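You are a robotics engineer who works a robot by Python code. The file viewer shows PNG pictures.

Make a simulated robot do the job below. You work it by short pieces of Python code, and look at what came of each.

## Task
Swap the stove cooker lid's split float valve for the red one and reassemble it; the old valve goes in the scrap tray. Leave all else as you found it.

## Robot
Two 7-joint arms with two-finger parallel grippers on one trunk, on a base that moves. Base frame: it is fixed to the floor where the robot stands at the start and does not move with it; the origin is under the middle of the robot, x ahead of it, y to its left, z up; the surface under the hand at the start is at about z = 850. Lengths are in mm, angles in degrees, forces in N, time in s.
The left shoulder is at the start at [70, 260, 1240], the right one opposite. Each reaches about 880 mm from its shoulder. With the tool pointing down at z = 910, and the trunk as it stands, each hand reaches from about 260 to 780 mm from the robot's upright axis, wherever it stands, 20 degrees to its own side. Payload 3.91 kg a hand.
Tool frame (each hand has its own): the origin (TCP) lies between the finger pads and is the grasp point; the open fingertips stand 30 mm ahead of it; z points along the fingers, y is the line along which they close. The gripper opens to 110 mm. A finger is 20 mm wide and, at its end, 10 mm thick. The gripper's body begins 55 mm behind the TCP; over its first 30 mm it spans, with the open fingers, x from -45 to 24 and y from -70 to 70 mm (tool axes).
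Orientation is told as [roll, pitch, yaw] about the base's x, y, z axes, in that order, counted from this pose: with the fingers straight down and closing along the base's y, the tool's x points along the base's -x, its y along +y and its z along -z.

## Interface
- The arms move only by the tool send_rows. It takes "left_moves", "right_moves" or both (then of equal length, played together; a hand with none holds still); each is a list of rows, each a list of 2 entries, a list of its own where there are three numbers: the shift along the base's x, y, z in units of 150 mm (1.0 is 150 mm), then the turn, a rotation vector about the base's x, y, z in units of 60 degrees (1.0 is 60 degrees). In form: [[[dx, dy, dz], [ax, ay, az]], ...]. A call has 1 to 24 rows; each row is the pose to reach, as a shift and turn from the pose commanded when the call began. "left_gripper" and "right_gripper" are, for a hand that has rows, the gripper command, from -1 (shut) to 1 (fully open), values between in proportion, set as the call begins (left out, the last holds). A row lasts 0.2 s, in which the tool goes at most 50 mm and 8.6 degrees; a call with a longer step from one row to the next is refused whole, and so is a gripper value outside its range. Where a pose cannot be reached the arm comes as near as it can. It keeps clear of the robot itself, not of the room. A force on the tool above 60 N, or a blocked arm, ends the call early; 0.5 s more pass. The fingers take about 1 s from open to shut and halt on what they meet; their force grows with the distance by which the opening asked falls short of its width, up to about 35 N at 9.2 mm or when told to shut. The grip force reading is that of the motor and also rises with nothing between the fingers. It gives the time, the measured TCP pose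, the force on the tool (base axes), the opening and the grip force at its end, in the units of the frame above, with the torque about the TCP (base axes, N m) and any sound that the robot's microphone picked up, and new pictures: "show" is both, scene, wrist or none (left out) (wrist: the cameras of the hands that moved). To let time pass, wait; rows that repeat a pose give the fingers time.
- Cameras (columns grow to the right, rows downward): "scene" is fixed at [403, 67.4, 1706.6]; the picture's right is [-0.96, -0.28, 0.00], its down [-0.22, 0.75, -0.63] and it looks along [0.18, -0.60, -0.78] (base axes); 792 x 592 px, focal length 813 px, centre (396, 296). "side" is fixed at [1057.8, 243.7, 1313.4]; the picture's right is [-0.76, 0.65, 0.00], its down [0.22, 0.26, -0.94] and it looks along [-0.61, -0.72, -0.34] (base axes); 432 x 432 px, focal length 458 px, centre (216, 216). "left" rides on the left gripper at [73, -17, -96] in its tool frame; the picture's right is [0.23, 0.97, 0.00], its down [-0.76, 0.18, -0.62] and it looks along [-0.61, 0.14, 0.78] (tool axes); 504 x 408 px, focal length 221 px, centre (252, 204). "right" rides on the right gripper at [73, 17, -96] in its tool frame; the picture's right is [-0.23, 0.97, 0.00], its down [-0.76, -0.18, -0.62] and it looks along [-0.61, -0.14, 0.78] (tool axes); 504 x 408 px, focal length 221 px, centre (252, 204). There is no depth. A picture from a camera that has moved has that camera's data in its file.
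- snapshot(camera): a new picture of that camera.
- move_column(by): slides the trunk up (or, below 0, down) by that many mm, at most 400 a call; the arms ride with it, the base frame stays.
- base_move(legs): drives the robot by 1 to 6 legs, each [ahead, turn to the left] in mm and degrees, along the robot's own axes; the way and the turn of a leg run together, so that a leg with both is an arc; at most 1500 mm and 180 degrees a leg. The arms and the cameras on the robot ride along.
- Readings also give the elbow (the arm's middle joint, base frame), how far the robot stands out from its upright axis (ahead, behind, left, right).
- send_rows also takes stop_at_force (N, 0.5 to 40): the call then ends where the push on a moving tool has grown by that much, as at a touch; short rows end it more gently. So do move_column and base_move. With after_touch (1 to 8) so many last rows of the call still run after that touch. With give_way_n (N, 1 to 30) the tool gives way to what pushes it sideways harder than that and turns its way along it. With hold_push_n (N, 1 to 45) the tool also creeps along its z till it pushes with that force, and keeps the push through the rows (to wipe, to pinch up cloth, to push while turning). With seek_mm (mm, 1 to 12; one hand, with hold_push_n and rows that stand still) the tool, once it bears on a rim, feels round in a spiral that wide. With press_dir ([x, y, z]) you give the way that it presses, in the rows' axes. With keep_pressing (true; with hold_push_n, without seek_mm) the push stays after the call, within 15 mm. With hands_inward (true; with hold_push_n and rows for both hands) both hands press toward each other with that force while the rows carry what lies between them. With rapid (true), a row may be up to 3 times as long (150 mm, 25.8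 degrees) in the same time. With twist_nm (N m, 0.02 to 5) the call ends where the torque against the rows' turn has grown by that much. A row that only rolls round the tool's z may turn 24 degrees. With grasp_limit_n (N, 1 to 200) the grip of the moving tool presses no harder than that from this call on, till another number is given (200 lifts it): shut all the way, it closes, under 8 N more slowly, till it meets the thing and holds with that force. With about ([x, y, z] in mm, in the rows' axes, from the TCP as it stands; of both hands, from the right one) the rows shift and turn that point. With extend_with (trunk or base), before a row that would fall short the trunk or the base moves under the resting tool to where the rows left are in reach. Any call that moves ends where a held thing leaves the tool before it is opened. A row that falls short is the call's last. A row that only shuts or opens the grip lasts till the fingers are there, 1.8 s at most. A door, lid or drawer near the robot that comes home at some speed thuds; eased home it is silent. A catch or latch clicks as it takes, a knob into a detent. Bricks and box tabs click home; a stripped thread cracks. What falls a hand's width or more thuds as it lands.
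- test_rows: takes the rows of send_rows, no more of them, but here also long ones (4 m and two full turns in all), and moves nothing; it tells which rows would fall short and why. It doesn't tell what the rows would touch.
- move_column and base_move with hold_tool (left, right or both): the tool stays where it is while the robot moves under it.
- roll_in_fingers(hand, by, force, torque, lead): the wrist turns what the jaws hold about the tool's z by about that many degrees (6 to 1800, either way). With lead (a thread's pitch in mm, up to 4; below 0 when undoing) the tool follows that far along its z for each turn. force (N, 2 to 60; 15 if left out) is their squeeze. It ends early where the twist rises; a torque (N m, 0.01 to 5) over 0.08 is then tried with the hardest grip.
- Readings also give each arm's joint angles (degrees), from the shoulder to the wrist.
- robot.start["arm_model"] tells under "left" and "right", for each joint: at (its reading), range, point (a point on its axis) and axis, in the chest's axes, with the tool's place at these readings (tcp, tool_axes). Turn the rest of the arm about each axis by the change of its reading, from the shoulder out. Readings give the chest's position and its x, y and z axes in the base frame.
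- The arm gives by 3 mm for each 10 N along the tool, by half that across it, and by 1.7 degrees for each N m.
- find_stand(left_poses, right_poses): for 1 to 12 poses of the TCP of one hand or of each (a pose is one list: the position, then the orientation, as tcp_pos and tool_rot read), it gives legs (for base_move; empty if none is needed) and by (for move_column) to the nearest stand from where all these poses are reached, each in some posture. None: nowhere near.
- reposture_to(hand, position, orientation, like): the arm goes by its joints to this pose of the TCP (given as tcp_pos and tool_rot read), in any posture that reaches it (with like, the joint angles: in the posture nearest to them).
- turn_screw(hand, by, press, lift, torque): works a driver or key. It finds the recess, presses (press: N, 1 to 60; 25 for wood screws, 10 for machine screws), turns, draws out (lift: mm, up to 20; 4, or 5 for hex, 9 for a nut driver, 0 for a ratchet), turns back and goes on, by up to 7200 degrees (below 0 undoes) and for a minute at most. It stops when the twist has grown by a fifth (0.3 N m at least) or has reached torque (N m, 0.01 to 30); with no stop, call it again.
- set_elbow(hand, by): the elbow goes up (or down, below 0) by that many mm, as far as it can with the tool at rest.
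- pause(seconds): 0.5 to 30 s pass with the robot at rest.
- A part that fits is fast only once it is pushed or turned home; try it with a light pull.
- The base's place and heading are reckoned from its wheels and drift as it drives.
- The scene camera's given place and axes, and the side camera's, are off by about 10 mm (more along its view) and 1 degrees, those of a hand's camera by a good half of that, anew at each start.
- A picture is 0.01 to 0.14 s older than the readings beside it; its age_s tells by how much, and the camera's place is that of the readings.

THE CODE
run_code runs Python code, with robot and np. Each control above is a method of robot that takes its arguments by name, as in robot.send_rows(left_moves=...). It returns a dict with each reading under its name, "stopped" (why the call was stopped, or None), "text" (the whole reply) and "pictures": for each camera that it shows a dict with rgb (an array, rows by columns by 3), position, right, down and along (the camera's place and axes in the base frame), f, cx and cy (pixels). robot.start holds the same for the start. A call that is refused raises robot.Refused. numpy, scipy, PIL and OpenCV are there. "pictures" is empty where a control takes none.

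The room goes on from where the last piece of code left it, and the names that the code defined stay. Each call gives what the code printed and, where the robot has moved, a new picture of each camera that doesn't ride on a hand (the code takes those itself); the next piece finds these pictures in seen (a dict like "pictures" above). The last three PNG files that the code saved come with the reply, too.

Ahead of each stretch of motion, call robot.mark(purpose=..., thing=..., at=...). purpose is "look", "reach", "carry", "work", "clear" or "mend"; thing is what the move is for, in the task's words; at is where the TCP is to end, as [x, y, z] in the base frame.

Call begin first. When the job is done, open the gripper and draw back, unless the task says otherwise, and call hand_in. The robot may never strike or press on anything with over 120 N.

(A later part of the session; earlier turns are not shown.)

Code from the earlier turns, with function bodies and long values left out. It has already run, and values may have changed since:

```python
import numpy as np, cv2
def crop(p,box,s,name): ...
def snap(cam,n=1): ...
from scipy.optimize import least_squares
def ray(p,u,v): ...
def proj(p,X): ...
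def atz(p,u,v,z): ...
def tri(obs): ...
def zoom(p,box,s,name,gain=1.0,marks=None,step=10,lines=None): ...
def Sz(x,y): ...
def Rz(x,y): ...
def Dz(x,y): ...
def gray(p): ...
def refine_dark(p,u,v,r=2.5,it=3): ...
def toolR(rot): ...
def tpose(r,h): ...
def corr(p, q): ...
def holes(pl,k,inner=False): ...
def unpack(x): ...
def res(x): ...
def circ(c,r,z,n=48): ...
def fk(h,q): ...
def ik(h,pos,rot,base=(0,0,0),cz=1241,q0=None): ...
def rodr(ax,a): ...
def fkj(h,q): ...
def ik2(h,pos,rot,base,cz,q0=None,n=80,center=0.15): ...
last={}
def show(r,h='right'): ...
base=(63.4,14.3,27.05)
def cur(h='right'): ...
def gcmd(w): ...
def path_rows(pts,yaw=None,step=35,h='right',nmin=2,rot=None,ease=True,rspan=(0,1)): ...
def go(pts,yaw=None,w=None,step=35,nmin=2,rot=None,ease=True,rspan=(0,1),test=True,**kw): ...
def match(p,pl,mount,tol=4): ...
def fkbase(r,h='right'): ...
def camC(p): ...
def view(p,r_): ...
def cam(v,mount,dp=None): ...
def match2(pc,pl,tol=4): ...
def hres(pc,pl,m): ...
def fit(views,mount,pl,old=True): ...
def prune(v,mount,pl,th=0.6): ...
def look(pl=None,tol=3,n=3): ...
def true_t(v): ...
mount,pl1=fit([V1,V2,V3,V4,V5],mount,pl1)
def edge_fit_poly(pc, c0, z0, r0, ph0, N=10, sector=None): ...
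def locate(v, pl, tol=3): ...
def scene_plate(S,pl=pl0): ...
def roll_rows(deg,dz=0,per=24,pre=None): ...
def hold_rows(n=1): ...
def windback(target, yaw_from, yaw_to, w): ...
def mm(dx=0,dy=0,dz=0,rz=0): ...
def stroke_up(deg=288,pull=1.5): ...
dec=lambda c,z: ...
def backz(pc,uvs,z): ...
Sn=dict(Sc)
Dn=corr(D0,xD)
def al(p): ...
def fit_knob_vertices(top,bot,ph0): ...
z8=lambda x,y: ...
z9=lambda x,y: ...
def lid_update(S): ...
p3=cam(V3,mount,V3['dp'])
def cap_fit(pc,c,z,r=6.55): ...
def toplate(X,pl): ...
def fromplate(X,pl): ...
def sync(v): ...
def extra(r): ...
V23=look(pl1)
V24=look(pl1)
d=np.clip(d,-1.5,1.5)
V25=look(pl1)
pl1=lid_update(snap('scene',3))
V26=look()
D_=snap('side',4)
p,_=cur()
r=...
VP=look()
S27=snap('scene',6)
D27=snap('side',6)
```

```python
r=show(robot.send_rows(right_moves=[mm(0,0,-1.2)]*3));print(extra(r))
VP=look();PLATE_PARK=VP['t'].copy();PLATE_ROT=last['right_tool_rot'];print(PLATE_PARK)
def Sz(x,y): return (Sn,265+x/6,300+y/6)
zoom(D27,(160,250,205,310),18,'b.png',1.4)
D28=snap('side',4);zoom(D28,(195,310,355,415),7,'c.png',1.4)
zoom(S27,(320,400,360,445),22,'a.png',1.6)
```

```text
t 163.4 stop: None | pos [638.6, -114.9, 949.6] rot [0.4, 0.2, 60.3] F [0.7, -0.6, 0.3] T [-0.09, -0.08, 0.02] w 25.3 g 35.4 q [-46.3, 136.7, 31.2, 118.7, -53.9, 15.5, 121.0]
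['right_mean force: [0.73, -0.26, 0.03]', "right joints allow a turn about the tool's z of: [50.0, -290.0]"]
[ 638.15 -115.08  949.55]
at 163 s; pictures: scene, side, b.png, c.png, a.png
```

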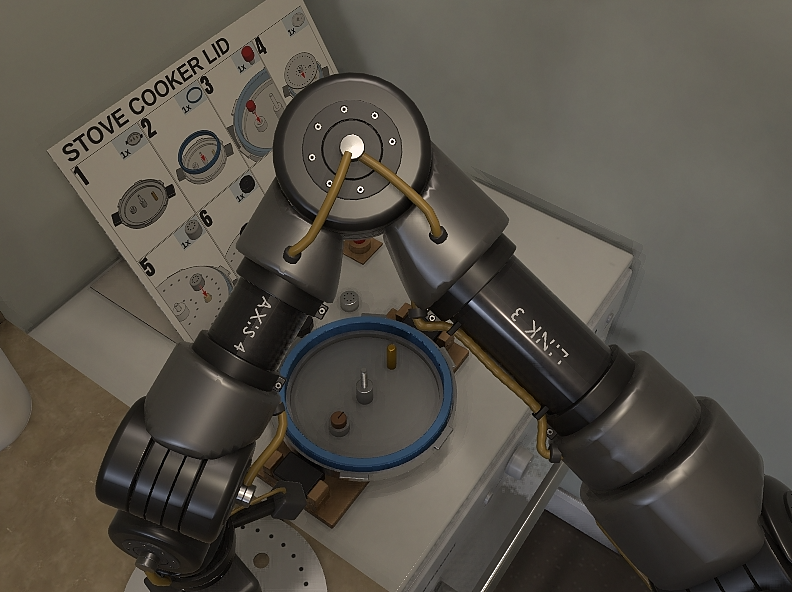

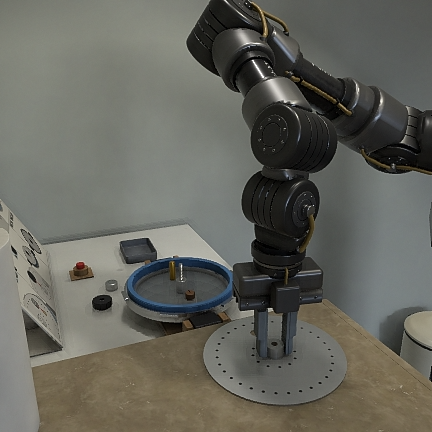

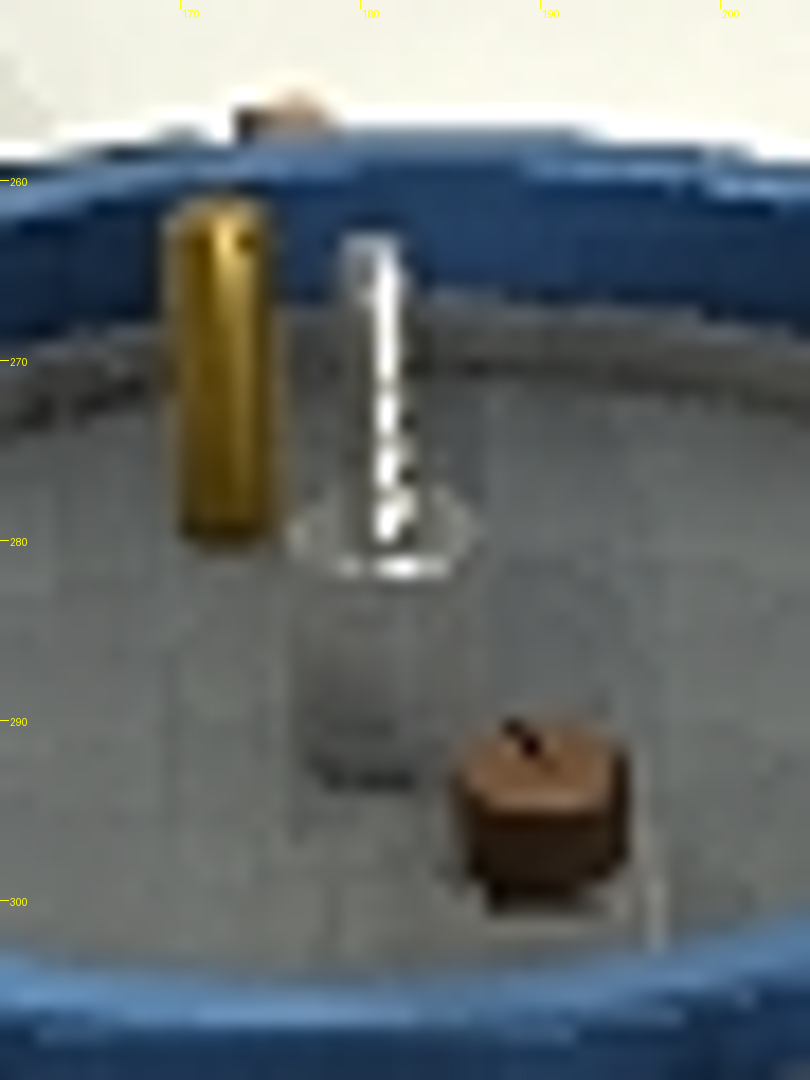

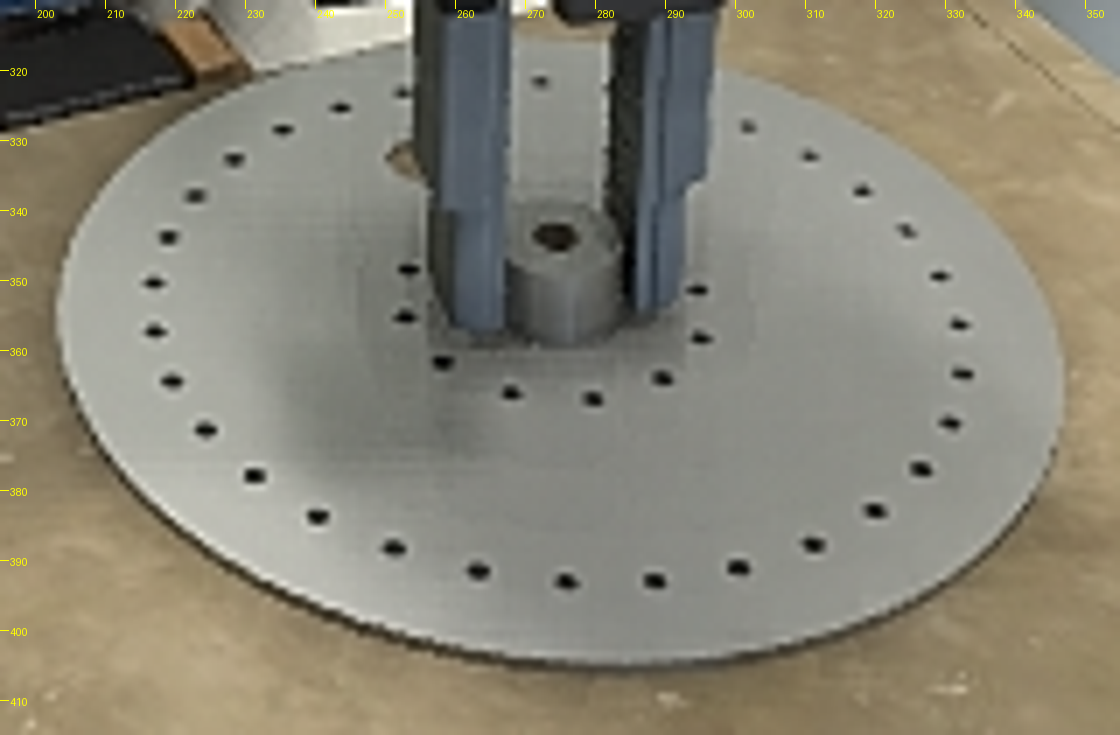

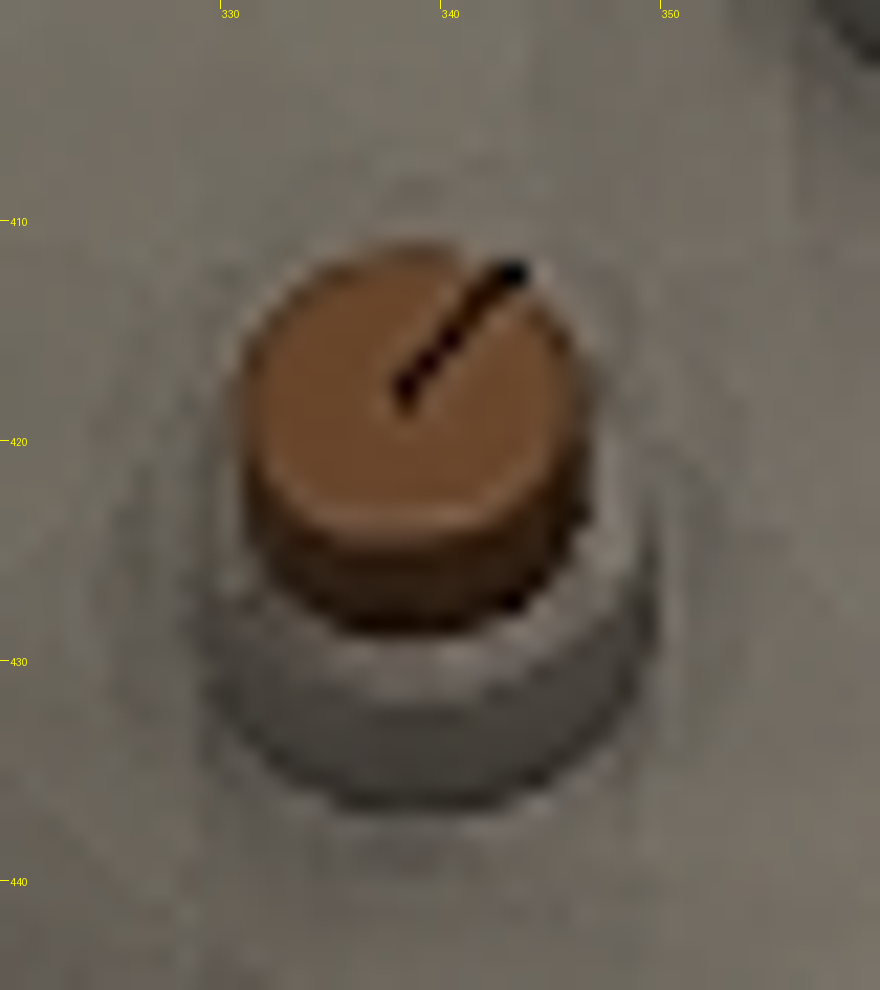

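```python
ov,e=tri([(Sn,338.6,417.9),(Dn,190.0,292.6)]);print(ov,e,toplate(ov,pl1))
print('stud top',tri([(Sn,265+592/6,300+421/6),(Dn,160+372/18,250+245/18)]))
print('pipe top',tri([(Sn,265+761/6,300+284/6),(Dn,160+217/18,250+215/18)]))
robot.mark(purpose='clear',thing='perforated plate',at=[638,-115,985])
r=show(robot.send_rows(right_moves=[mm()]*2,right_gripper=gcmd(38)))
VP2=look()
robot.mark(purpose='reach',thing='split float valve',at=[ov[0],ov[1],ov[2]+21])
p,_=cur()
r=go([[p[0],p[1]-1,975],[632,-160,995],[615,-305,990],[ov[0],ov[1],968]],yaw=72.5,rspan=(0.15,1))
V30=look();crop(V30['rgb'],(0,0,504,408),2.5,'r.png')
```

```text
[ 607.34 -349.04  902.43] [array([-0. , -0.1]), array([0.1, 0. ])] [-49.68  -5.05  -6.32]
stud top (array([ 592.43, -396.31,  938.69]), [array([-0.1, -0.2]), array([0.1, 0.1])])
pipe top (array([ 575.78, -449.6 ,  917.71]), [array([0., 0.]), array([-0., -0.])])
t 164.2 stop: None | pos [639.3, -114.9, 948.8] rot [0.4, 0.2, 60.3] F [0.0, -0.1, 0.7] T [-0.01, -0.01, -0.01] w 38.2 g 0.0 q [-46.5, 136.7, 31.1, 118.6, -53.8, 15.4, 120.9]
t 166.9 stop: None | pos [606.8, -349.2, 967.6] rot [-0.2, -0.3, 72.7] F [0.6, -0.1, 0.8] T [0.01, -0.02, 0.0] w 38.2 g 0.1 q [4.0, 112.3, -13.7, 118.9, -70.7, 15.0, 72.4]
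at 167 s; pictures: scene, side, r.png
```

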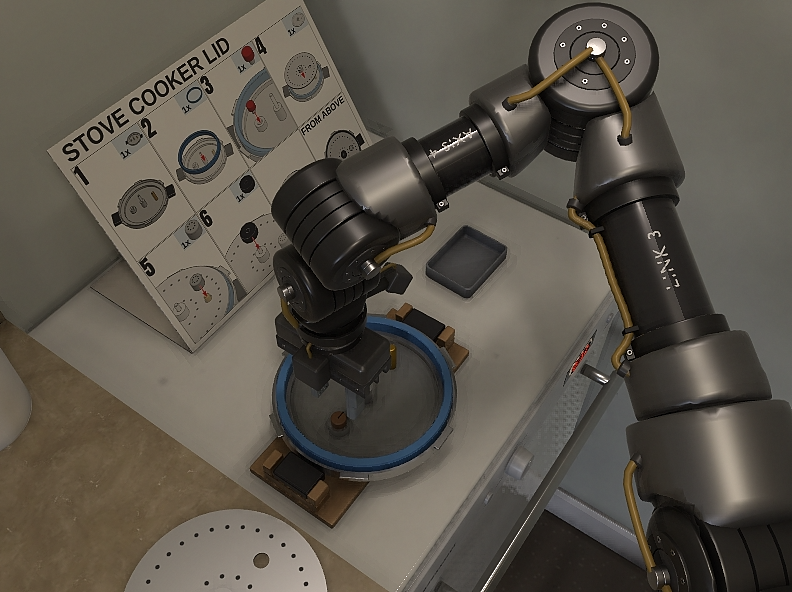

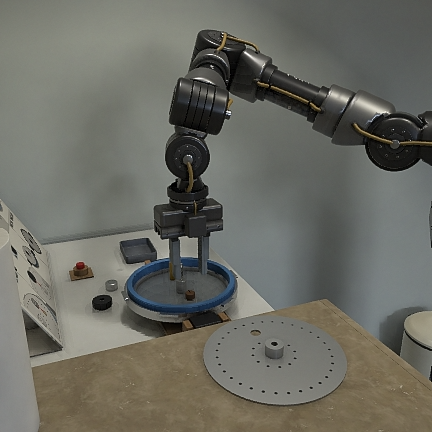

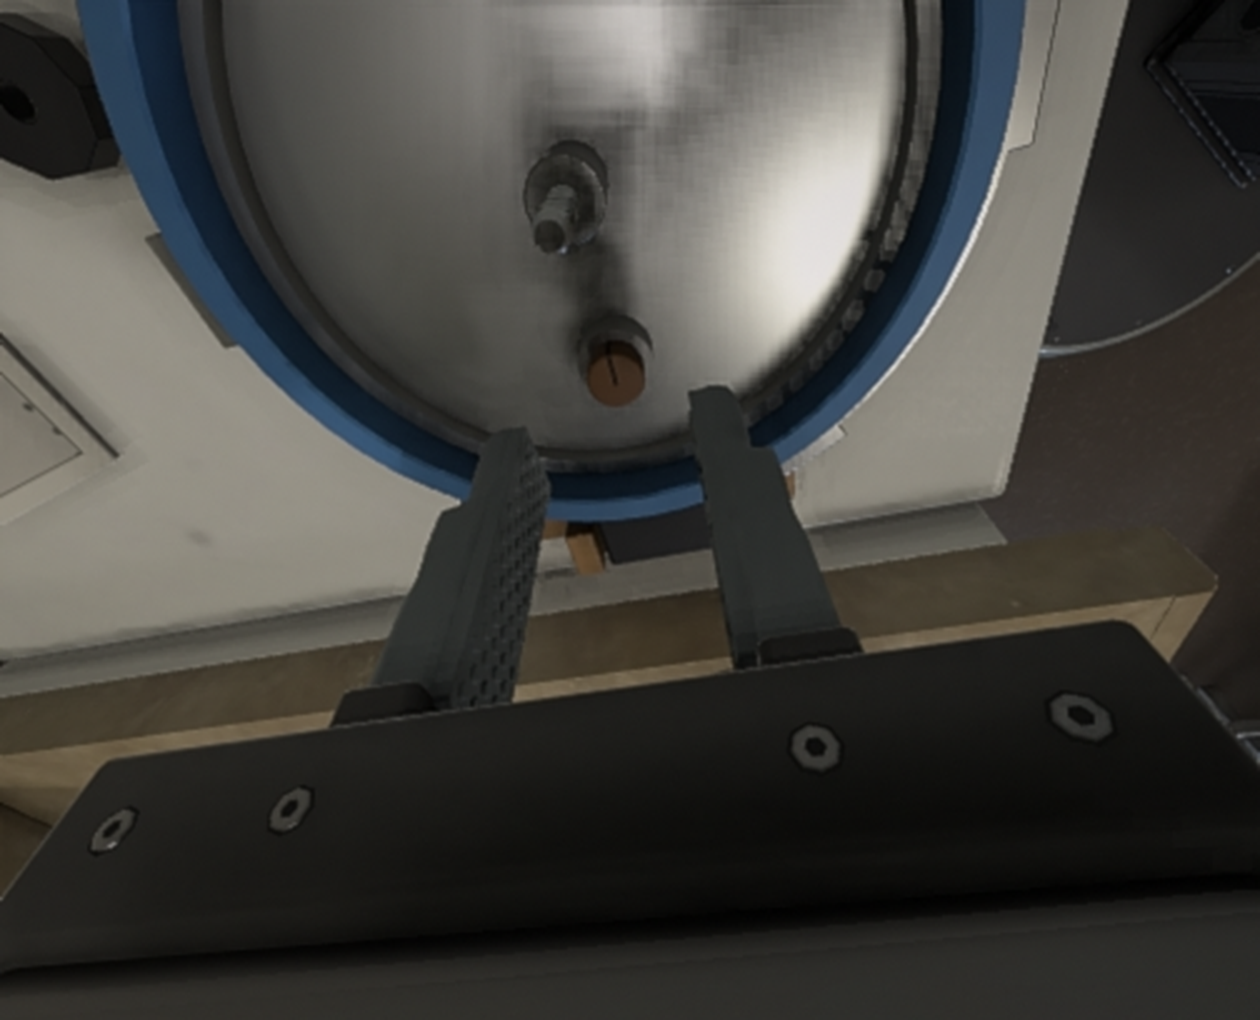

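```python
pc=cam(V30,mount);print(V30['t'])
M=np.vstack([circ(ov,9,ov[2],36),circ(ov,9,ov[2]-10,36),circ(ov,12,ov[2]-11,36),circ(ov,12,ov[2]-23,36),circ(pl1,4,938.7,16),circ(pl1,10,907,24)])
zoom(V30,(200,50,280,170),10,'a.png',1.8,proj(pc,M))
zoom(S27,(320,400,360,445),22,'b.png',1.6,proj(Sn,M))
```

```text
[ 606.25 -349.16  967.78]
at 167 s; pictures: a.png, b.png
```

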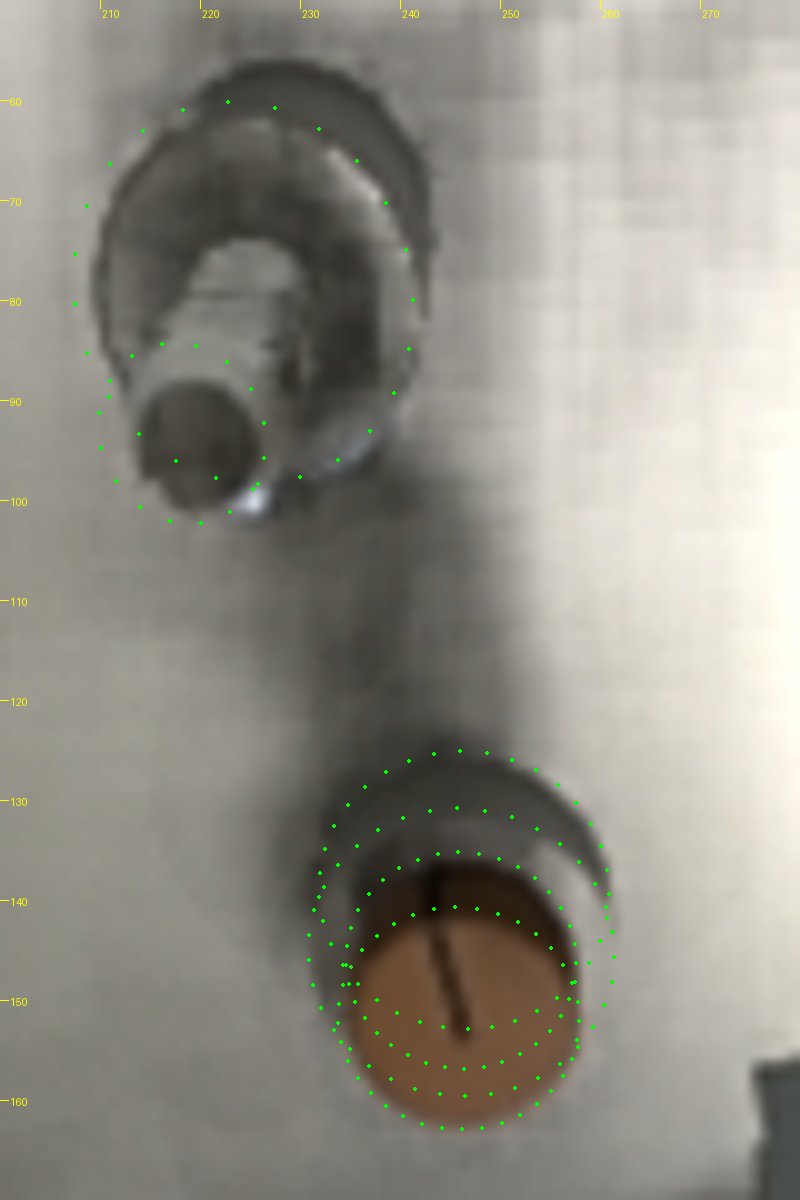

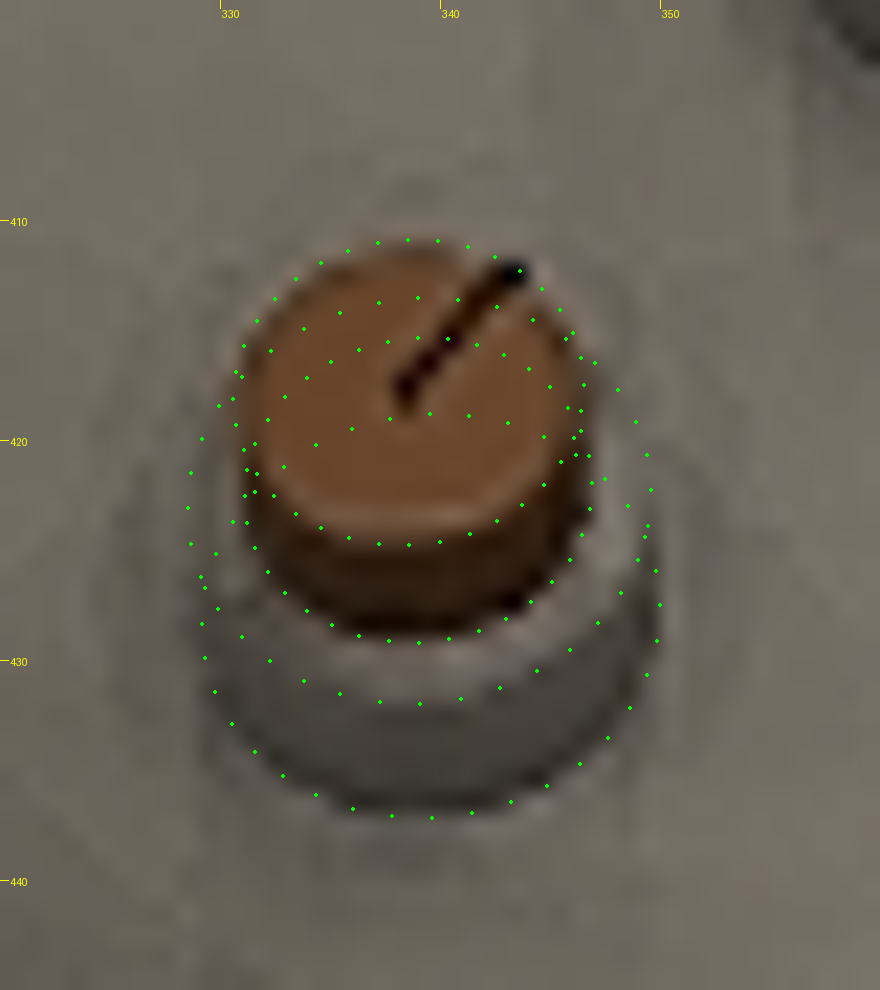

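```python
last['right_tcp_pos']=(V30['t']+[-0.3,-0.1,0]).tolist()
r=go([[ov[0],ov[1],923.8]],yaw=72.5,step=14,w=32)
V31=look();print(V31['t']);pc=cam(V31,mount)
zoom(V31,(190,70,300,220),8,'a.png',1.8,proj(pc,M))
```

```text
t 168.1 stop: None | pos [607.7, -350.3, 922.4] rot [0.4, -0.1, 72.1] F [0.0, -0.7, 0.0] T [0.02, 0.0, -0.02] w 32.3 g 0.0 q [-0.9, 107.7, -13.6, 117.7, -69.2, 9.5, 72.3]
[ 607.17 -350.85  922.37]
at 168 s; pictures: scene, side, a.png
```

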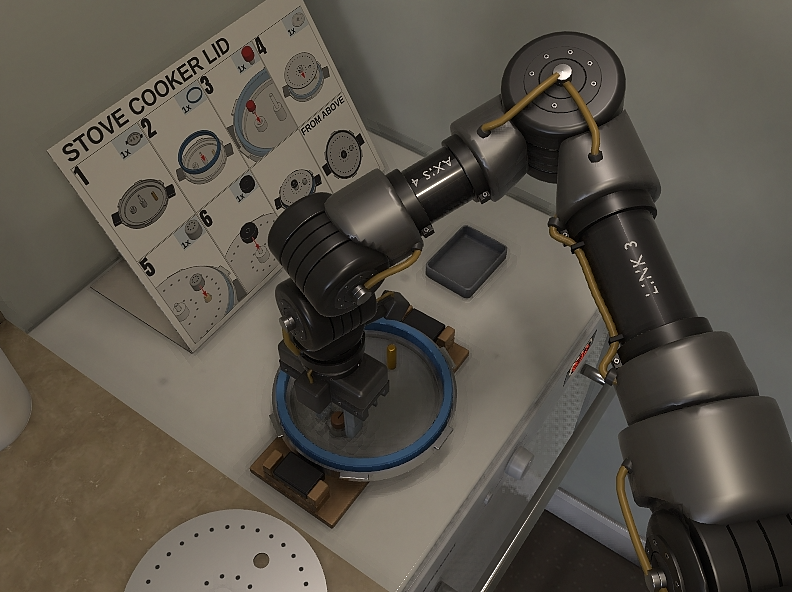

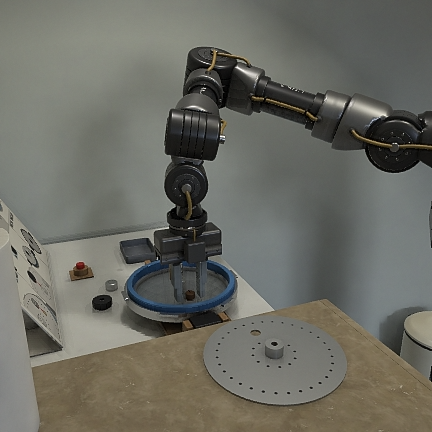

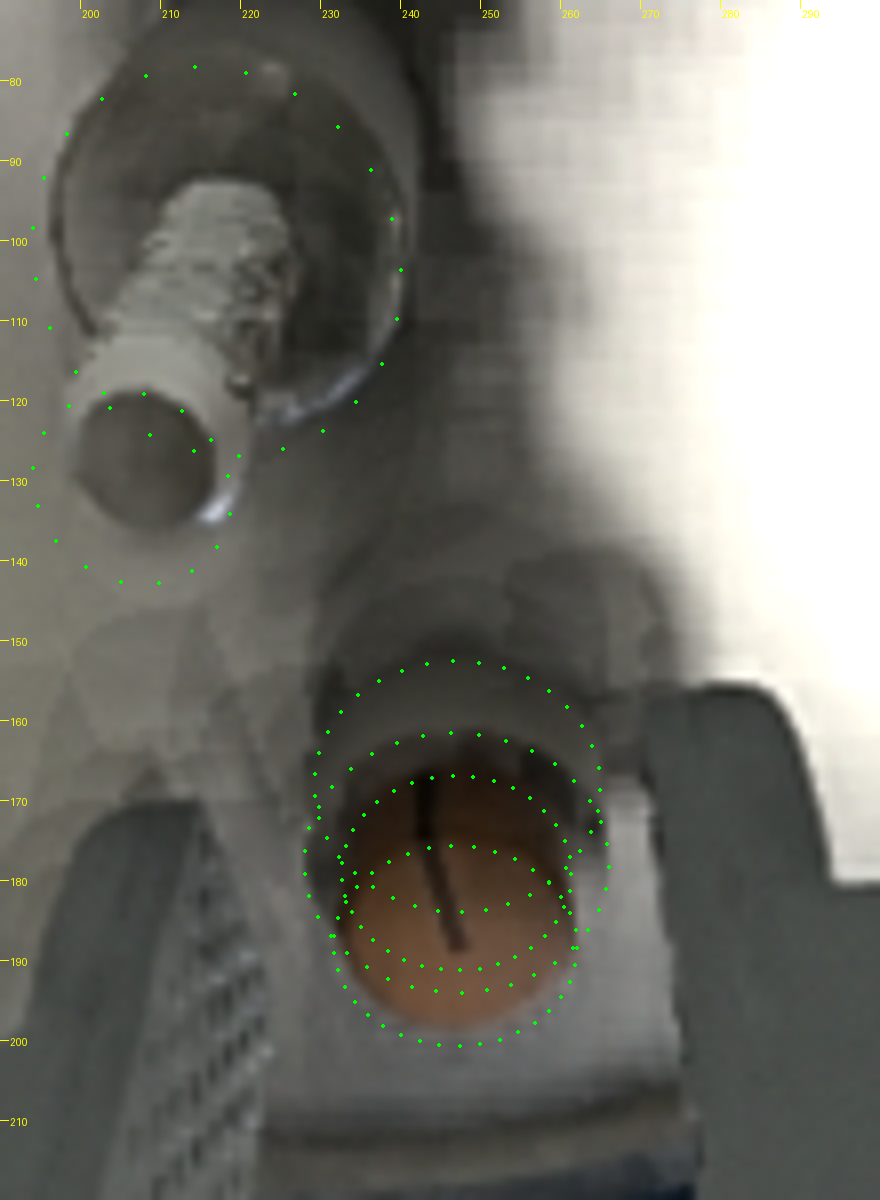

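```python
def ell_c(pc,c,r,z):
    uv=proj(pc,circ(c,r,z,72));return (uv.max(0)+uv.min(0))/2
def solve_shift(v,obs):
    f=least_squares(lambda d:np.r_[np.concatenate([(ell_c(cam(v,mount,np.r_[d,0,0,0]),c,r,z)-uv)/0.3 for c,r,z,uv in obs]),d/1.0],np.zeros(3));return f.x,f.fun
STUD=np.r_[pl1[:2],938.7]
print(solve_shift(V30,[(ov,8.8,ov[2],(246.4,152.0)),(STUD,2.8,938.7,(219.7,94.5))]))
d,_=solve_shift(V31,[(ov,8.8,ov[2],(246.7,186.8)),(STUD,2.8,938.7,(208.3,127.4))]);print(d,_,V31['t']+d)
tip=V31['t']+d+V31['R']@[0,0,25];print(tip,ov)
```

```text
(array([ 0.14, -0.76,  0.72]), array([ 0.62,  0.45, -0.48, -0.29,  0.14, -0.76,  0.72]))
[0.75 0.49 0.9 ] [ 3.02 -1.71 -1.71  1.06  0.75  0.49  0.9 ] [ 607.92 -350.36  923.27]
[ 607.75 -350.3   898.27] [ 607.34 -349.04  902.43]
at 168 s; pictures: none, as the robot has not moved
```

```python
robot.mark(purpose='work',thing='split float valve (pull it out of its seat)',at=[607.3,-349,945])
r=show(robot.send_rows(right_moves=[mm(-0.5,0.9,0.3)]*2,right_gripper=-1))
V32=look();print(V32['t']);zoom(V32,(190,70,300,220),7,'a.png',1.8)
r=show(robot.send_rows(right_moves=[mm(0,0,z) for z in (1.3,2.6,4,4,4,4)]));print(extra(r))
V33=look();print(V33['t']);zoom(V33,(190,70,300,220),7,'b.png',1.8)
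```

```text
t 168.9 stop: None | pos [606.7, -349.4, 922.4] rot [0.3, -0.1, 72.1] F [0.9, 0.4, 1.5] T [-0.01, 0.0, -0.01] w 16.5 g 34.8 q [-0.8, 107.7, -13.6, 117.9, -69.2, 9.4, 72.5]
[ 606.33 -349.54  922.9 ]
t 170.1 stop: None | pos [606.7, -348.1, 926.0] rot [0.3, -0.1, 72.1] F [0.9, 0.5, -0.9] T [0.02, -0.05, -0.02] w 16.5 g 35.7 q [-0.3, 108.0, -13.7, 118.1, -69.3, 9.7, 72.6]
['right_mean force: [1.04, 0.34, -0.6]', "right joints allow a turn about the tool's z of: [100.0, -250.0]"]
[ 606.52 -349.12  926.22]
at 170 s; pictures: scene, side, a.png, b.png
```

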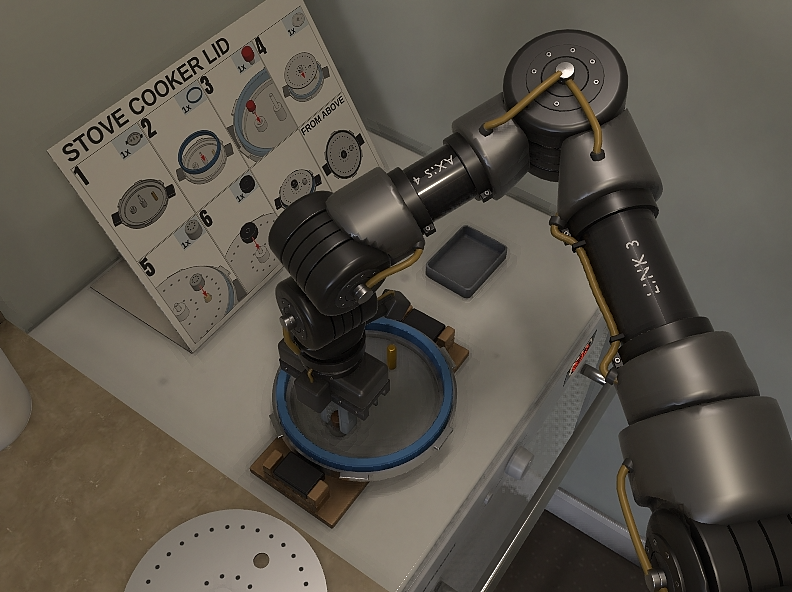

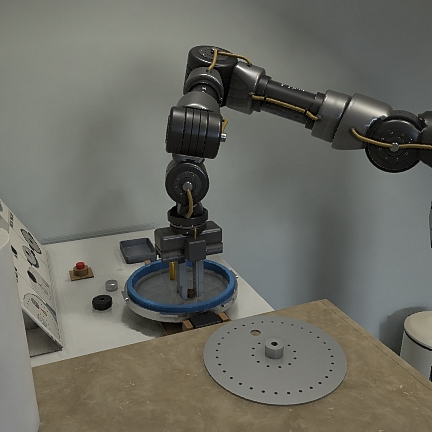

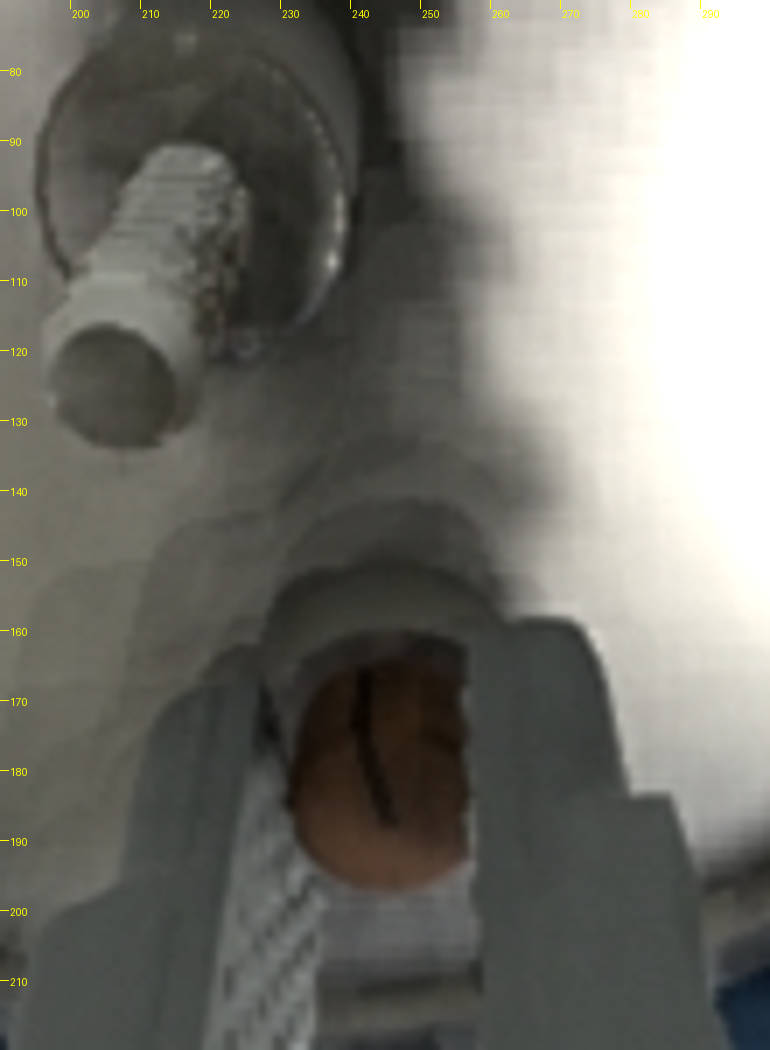

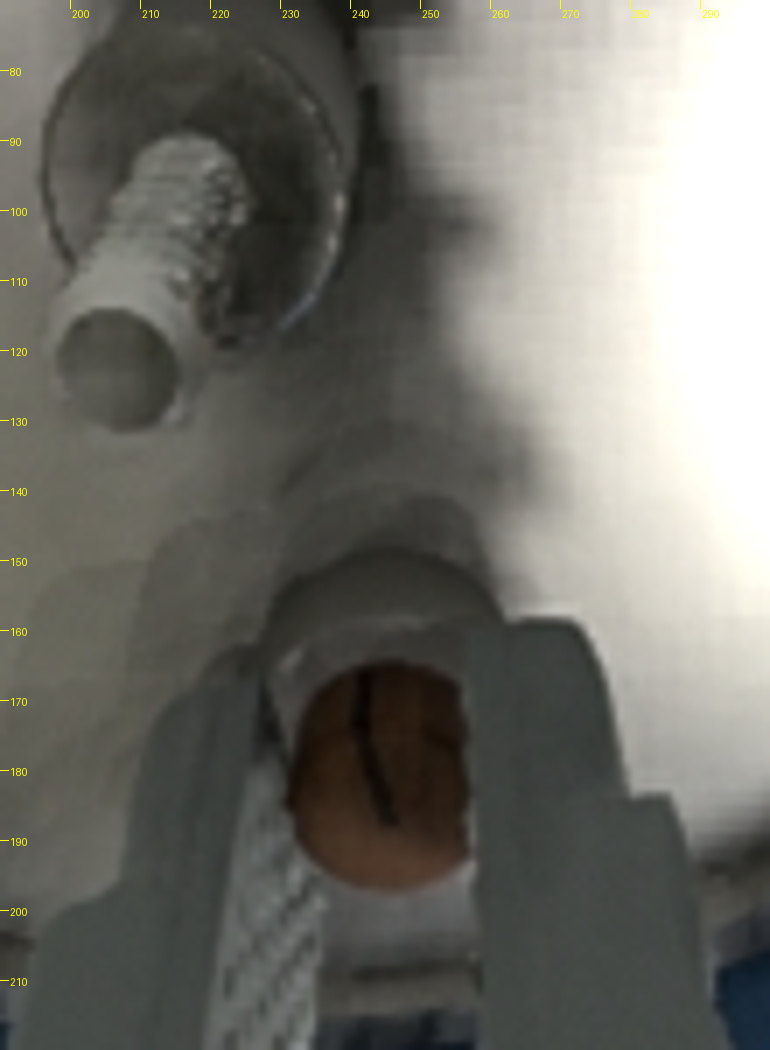

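```python
robot.mark(purpose='carry',thing='split float valve (to the scrap tray)',at=[533,-657,897])
r=show(robot.send_rows(right_moves=[mm(0,0,z) for z in (5,10,15,20)],stop_at_force=7));print(extra(r))
V34=look();print(V34['t']);zoom(V34,(190,70,300,220),7,'a.png',1.8)
D34=snap('side',6);zoom(D34,(165,260,215,310),18,'b.png',1.6)
Rb=rodr([0,0,1],np.radians(27.05))
for p_,y in (([533,-657,897],20),([533,-657,990],20),([685,-646,897],45)):
    o=ik2('right',p_,[0,0,y],base,1160,q0=last['right_joint angles']);print(o)
    P_=fkj('right',o[1])[3];print([al(Rb@a+[base[0],base[1],1160]).round(0) for a in P_[3:]])
```

```text
t 171.3 stop: None | pos [608.7, -348.3, 948.6] rot [0.4, 0.0, 72.2] F [-0.5, -0.3, 0.5] T [0.0, -0.05, -0.01] w 16.5 g 34.7 q [0.7, 110.1, -12.5, 118.1, -70.4, 12.7, 72.8]
["right joints allow a turn about the tool's z of: [100.0, -250.0]"]
[ 608.09 -347.88  948.07]
(np.float64(0.0), array([ 30., 115., -79.,  79., -47.,  29.,  75.]), np.float64(32.0), array([ 352., -530., 1278.]))
[array([ 496., -398., 1278.]), array([ 693., -428., 1155.]), array([ 708., -462., 1088.]), array([ 709., -463., 1033.])]
(np.float64(0.0), array([ 23., 123., -69.,  79., -54.,  37.,  72.]), np.float64(24.0), array([ 340., -510., 1332.]))
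[array([ 480., -382., 1332.]), array([ 692., -419., 1241.]), array([ 708., -463., 1179.]), array([ 708., -463., 1124.])]
(np.float64(0.0), array([-42., 108., -20.,  46., -43.,  51.,  55.]), np.float64(24.0), array([ 492., -466., 1220.]))
[array([ 611., -295., 1220.]), array([ 821., -354., 1136.]), array([ 849., -407., 1086.]), array([ 849., -406., 1031.])]
at 171 s; pictures: scene, side, a.png, b.png
```

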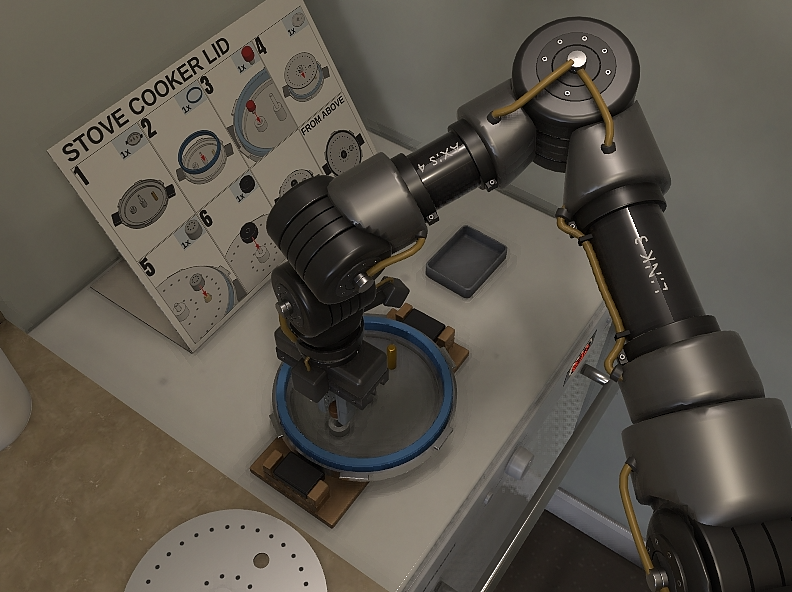

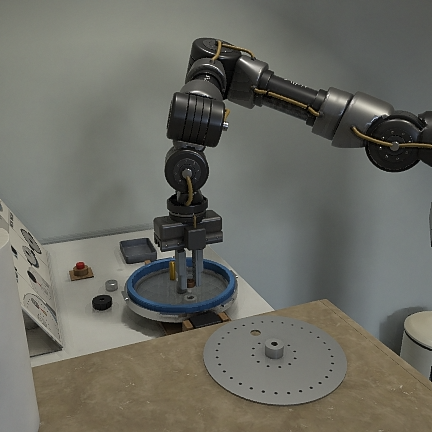

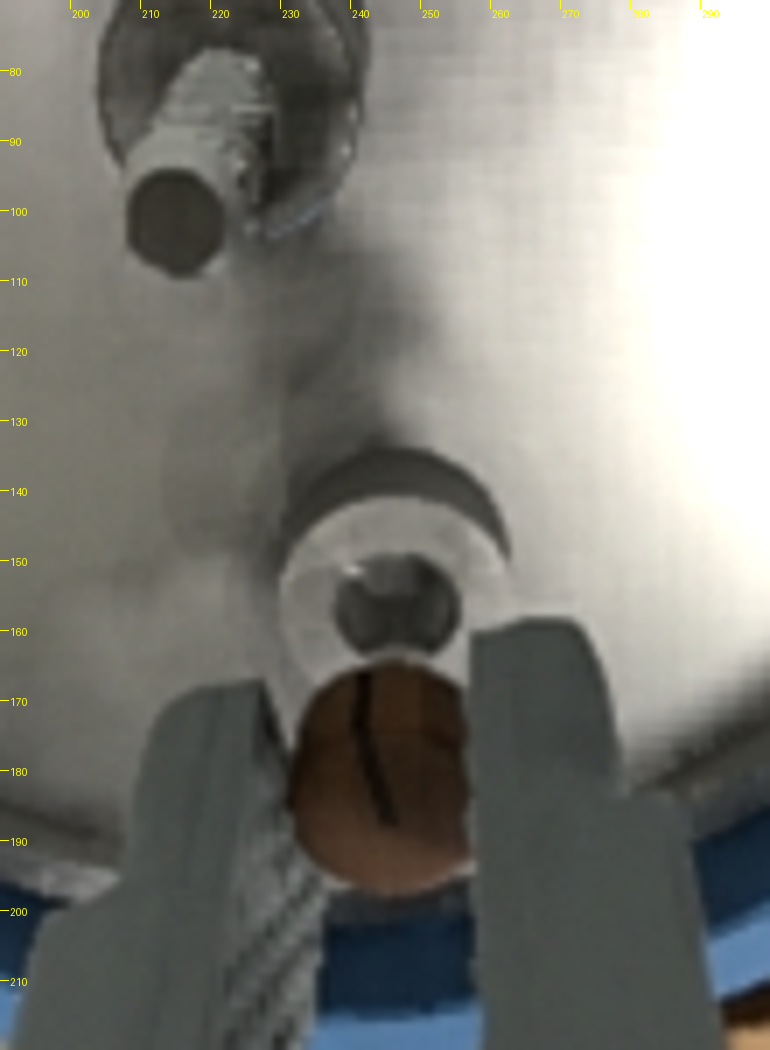

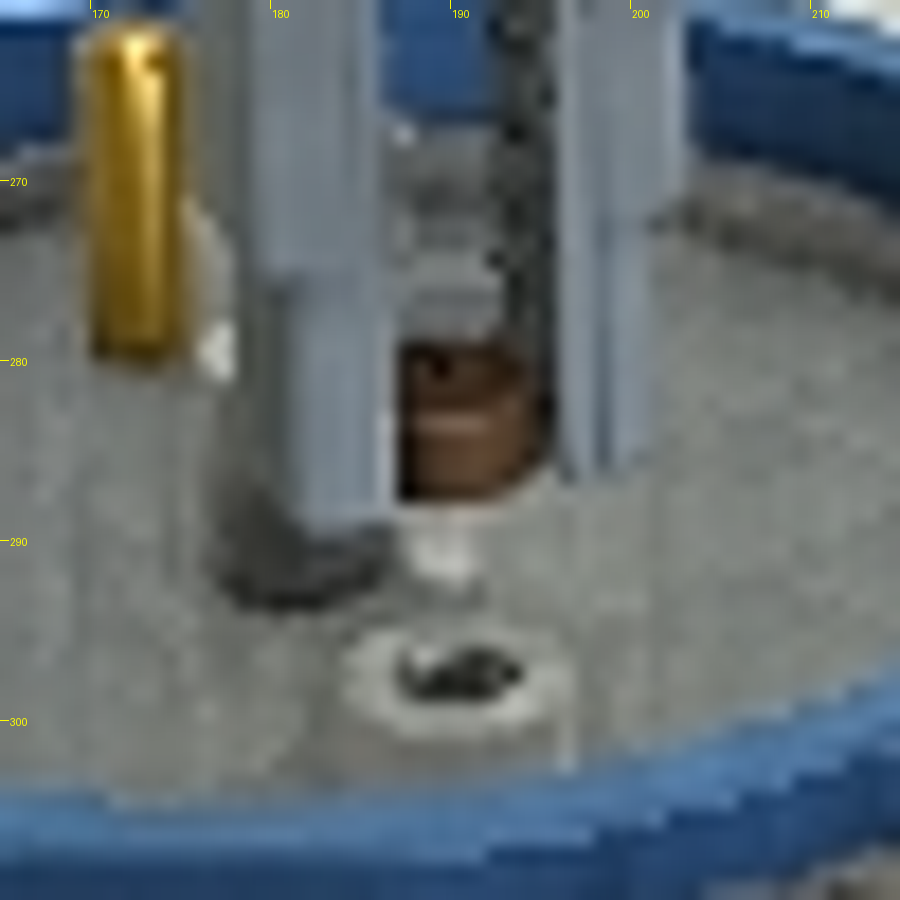

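```python
p,_=cur()
r=go([[p[0]-1,p[1]-3,980],[595,-400,1002],[545,-610,985],[533,-657,940],[533,-657,903]],yaw=20,rspan=(0.1,0.85))
if r and r['stopped'] is None and r['right_grip_force']>25:
    r=show(robot.send_rows(right_moves=[mm(0,0,-2*i) for i in range(1,7)],stop_at_force=4))
V35=look();crop(V35['rgb'],(0,0,504,408),2.5,'r.png')
```

```text
t 175.0 stop: None | pos [530.9, -657.5, 901.2] rot [-0.5, -0.1, 20.2] F [-0.7, -0.1, -1.0] T [0.02, 0.02, 0.0] w 16.5 g 35.1 q [38.2, 114.7, -79.8, 78.1, -54.8, 25.9, 70.8]
t 176.3 stop: stopped in row 4 (right hand): the force on the tool changed by as much as was asked; the commanded pose now lies on the row's line, as far along as the tool got | pos [532.5, -657.7, 895.6] rot [-0.5, 0.0, 20.2] F [0.7, -0.2, 0.8] T [-0.01, 0.02, -0.02] w 16.5 g 35.2 q [38.4, 114.2, -80.5, 77.7, -54.3, 25.8, 70.8]
at 176 s; pictures: scene, side, r.png
```

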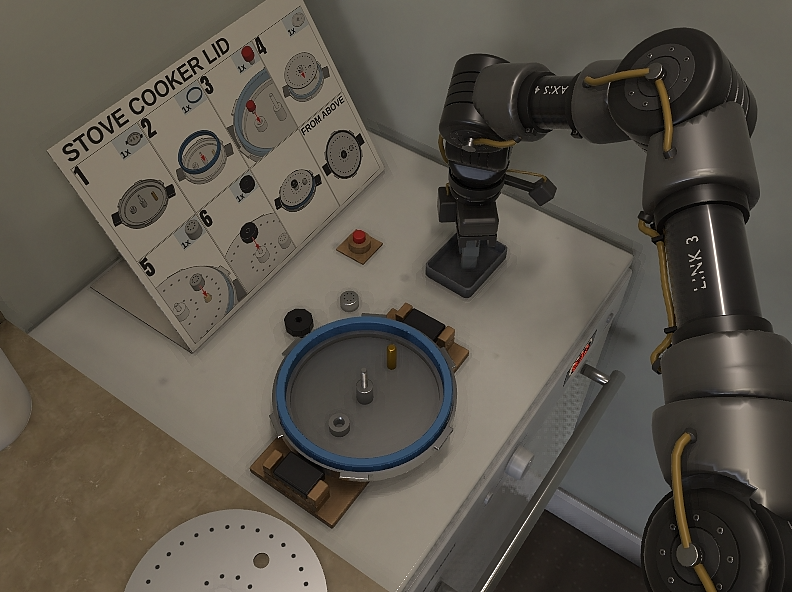

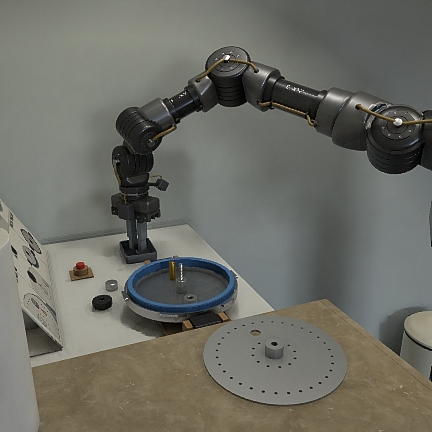

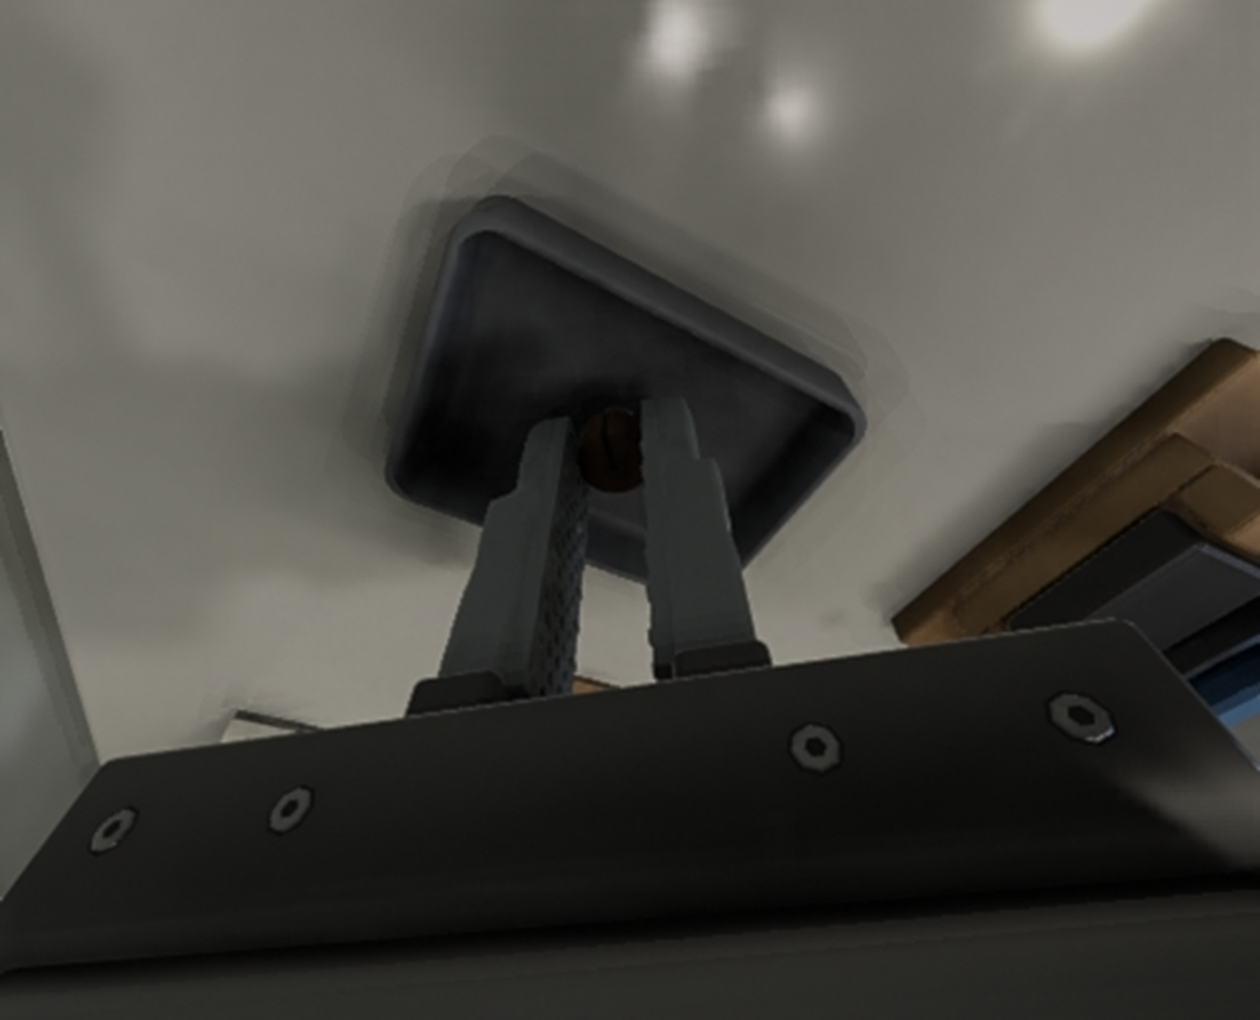

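```python
red,e=tri([(Sn,320+274/7,205+207/7),(p3,5+280/13,130+592/13),(Dn,55+278/11,225+425/11)]);print(red,e)
robot.mark(purpose='clear',thing='split float valve (in the scrap tray)',at=[533,-657,935])
r=show(robot.send_rows(right_moves=[mm()]*2,right_gripper=gcmd(32)));print(extra(r))
robot.mark(purpose='reach',thing='red float valve',at=[red[0],red[1],red[2]+21])
p,_=cur()
r=go([[p[0],p[1],925],[570,-655,952],[660,-648,950],[red[0],red[1],930]],yaw=45,rspan=(0.15,1));print(extra(r))
V36=look();crop(V36['rgb'],(0,0,504,408),2.5,'r.png');print(V36['t'])
Mr=np.vstack([circ(red,9,red[2],36),circ(red,9,red[2]-10,36),circ(red,15,red[2]-11,36)])
zoom(V36,(205,125,290,200),11,'a.png',1.6,proj(cam(V36,mount),Mr))
```

```text
[ 685.31 -646.58  876.05] [array([0.1, 0. ]), array([ 0.2, -0. ]), array([-0.1, -0.1])]
t 177.3 stop: None | pos [532.7, -657.9, 895.1] rot [-0.5, 0.0, 20.2] F [-0.1, -1.0, -1.0] T [-0.03, -0.01, 0.02] w 32.3 g 0.1 q [38.4, 114.1, -80.5, 77.6, -54.3, 25.8, 70.8]
['right_mean force: [0.09, 0.29, 0.25]', "right joints allow a turn about the tool's z of: [110.0, -310.0]"]
t 179.4 stop: None | pos [682.2, -646.4, 931.8] rot [0.3, 0.2, 44.9] F [0.1, -0.5, 0.5] T [0.04, 0.0, 0.02] w 32.3 g 0.0 q [-36.8, 110.2, -23.8, 45.2, -48.1, 52.8, 51.2]
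["right joints allow a turn about the tool's z of: [140.0, -320.0]"]
[ 681.82 -646.9   931.27]
at 179 s; pictures: scene, side, r.png, a.png
```

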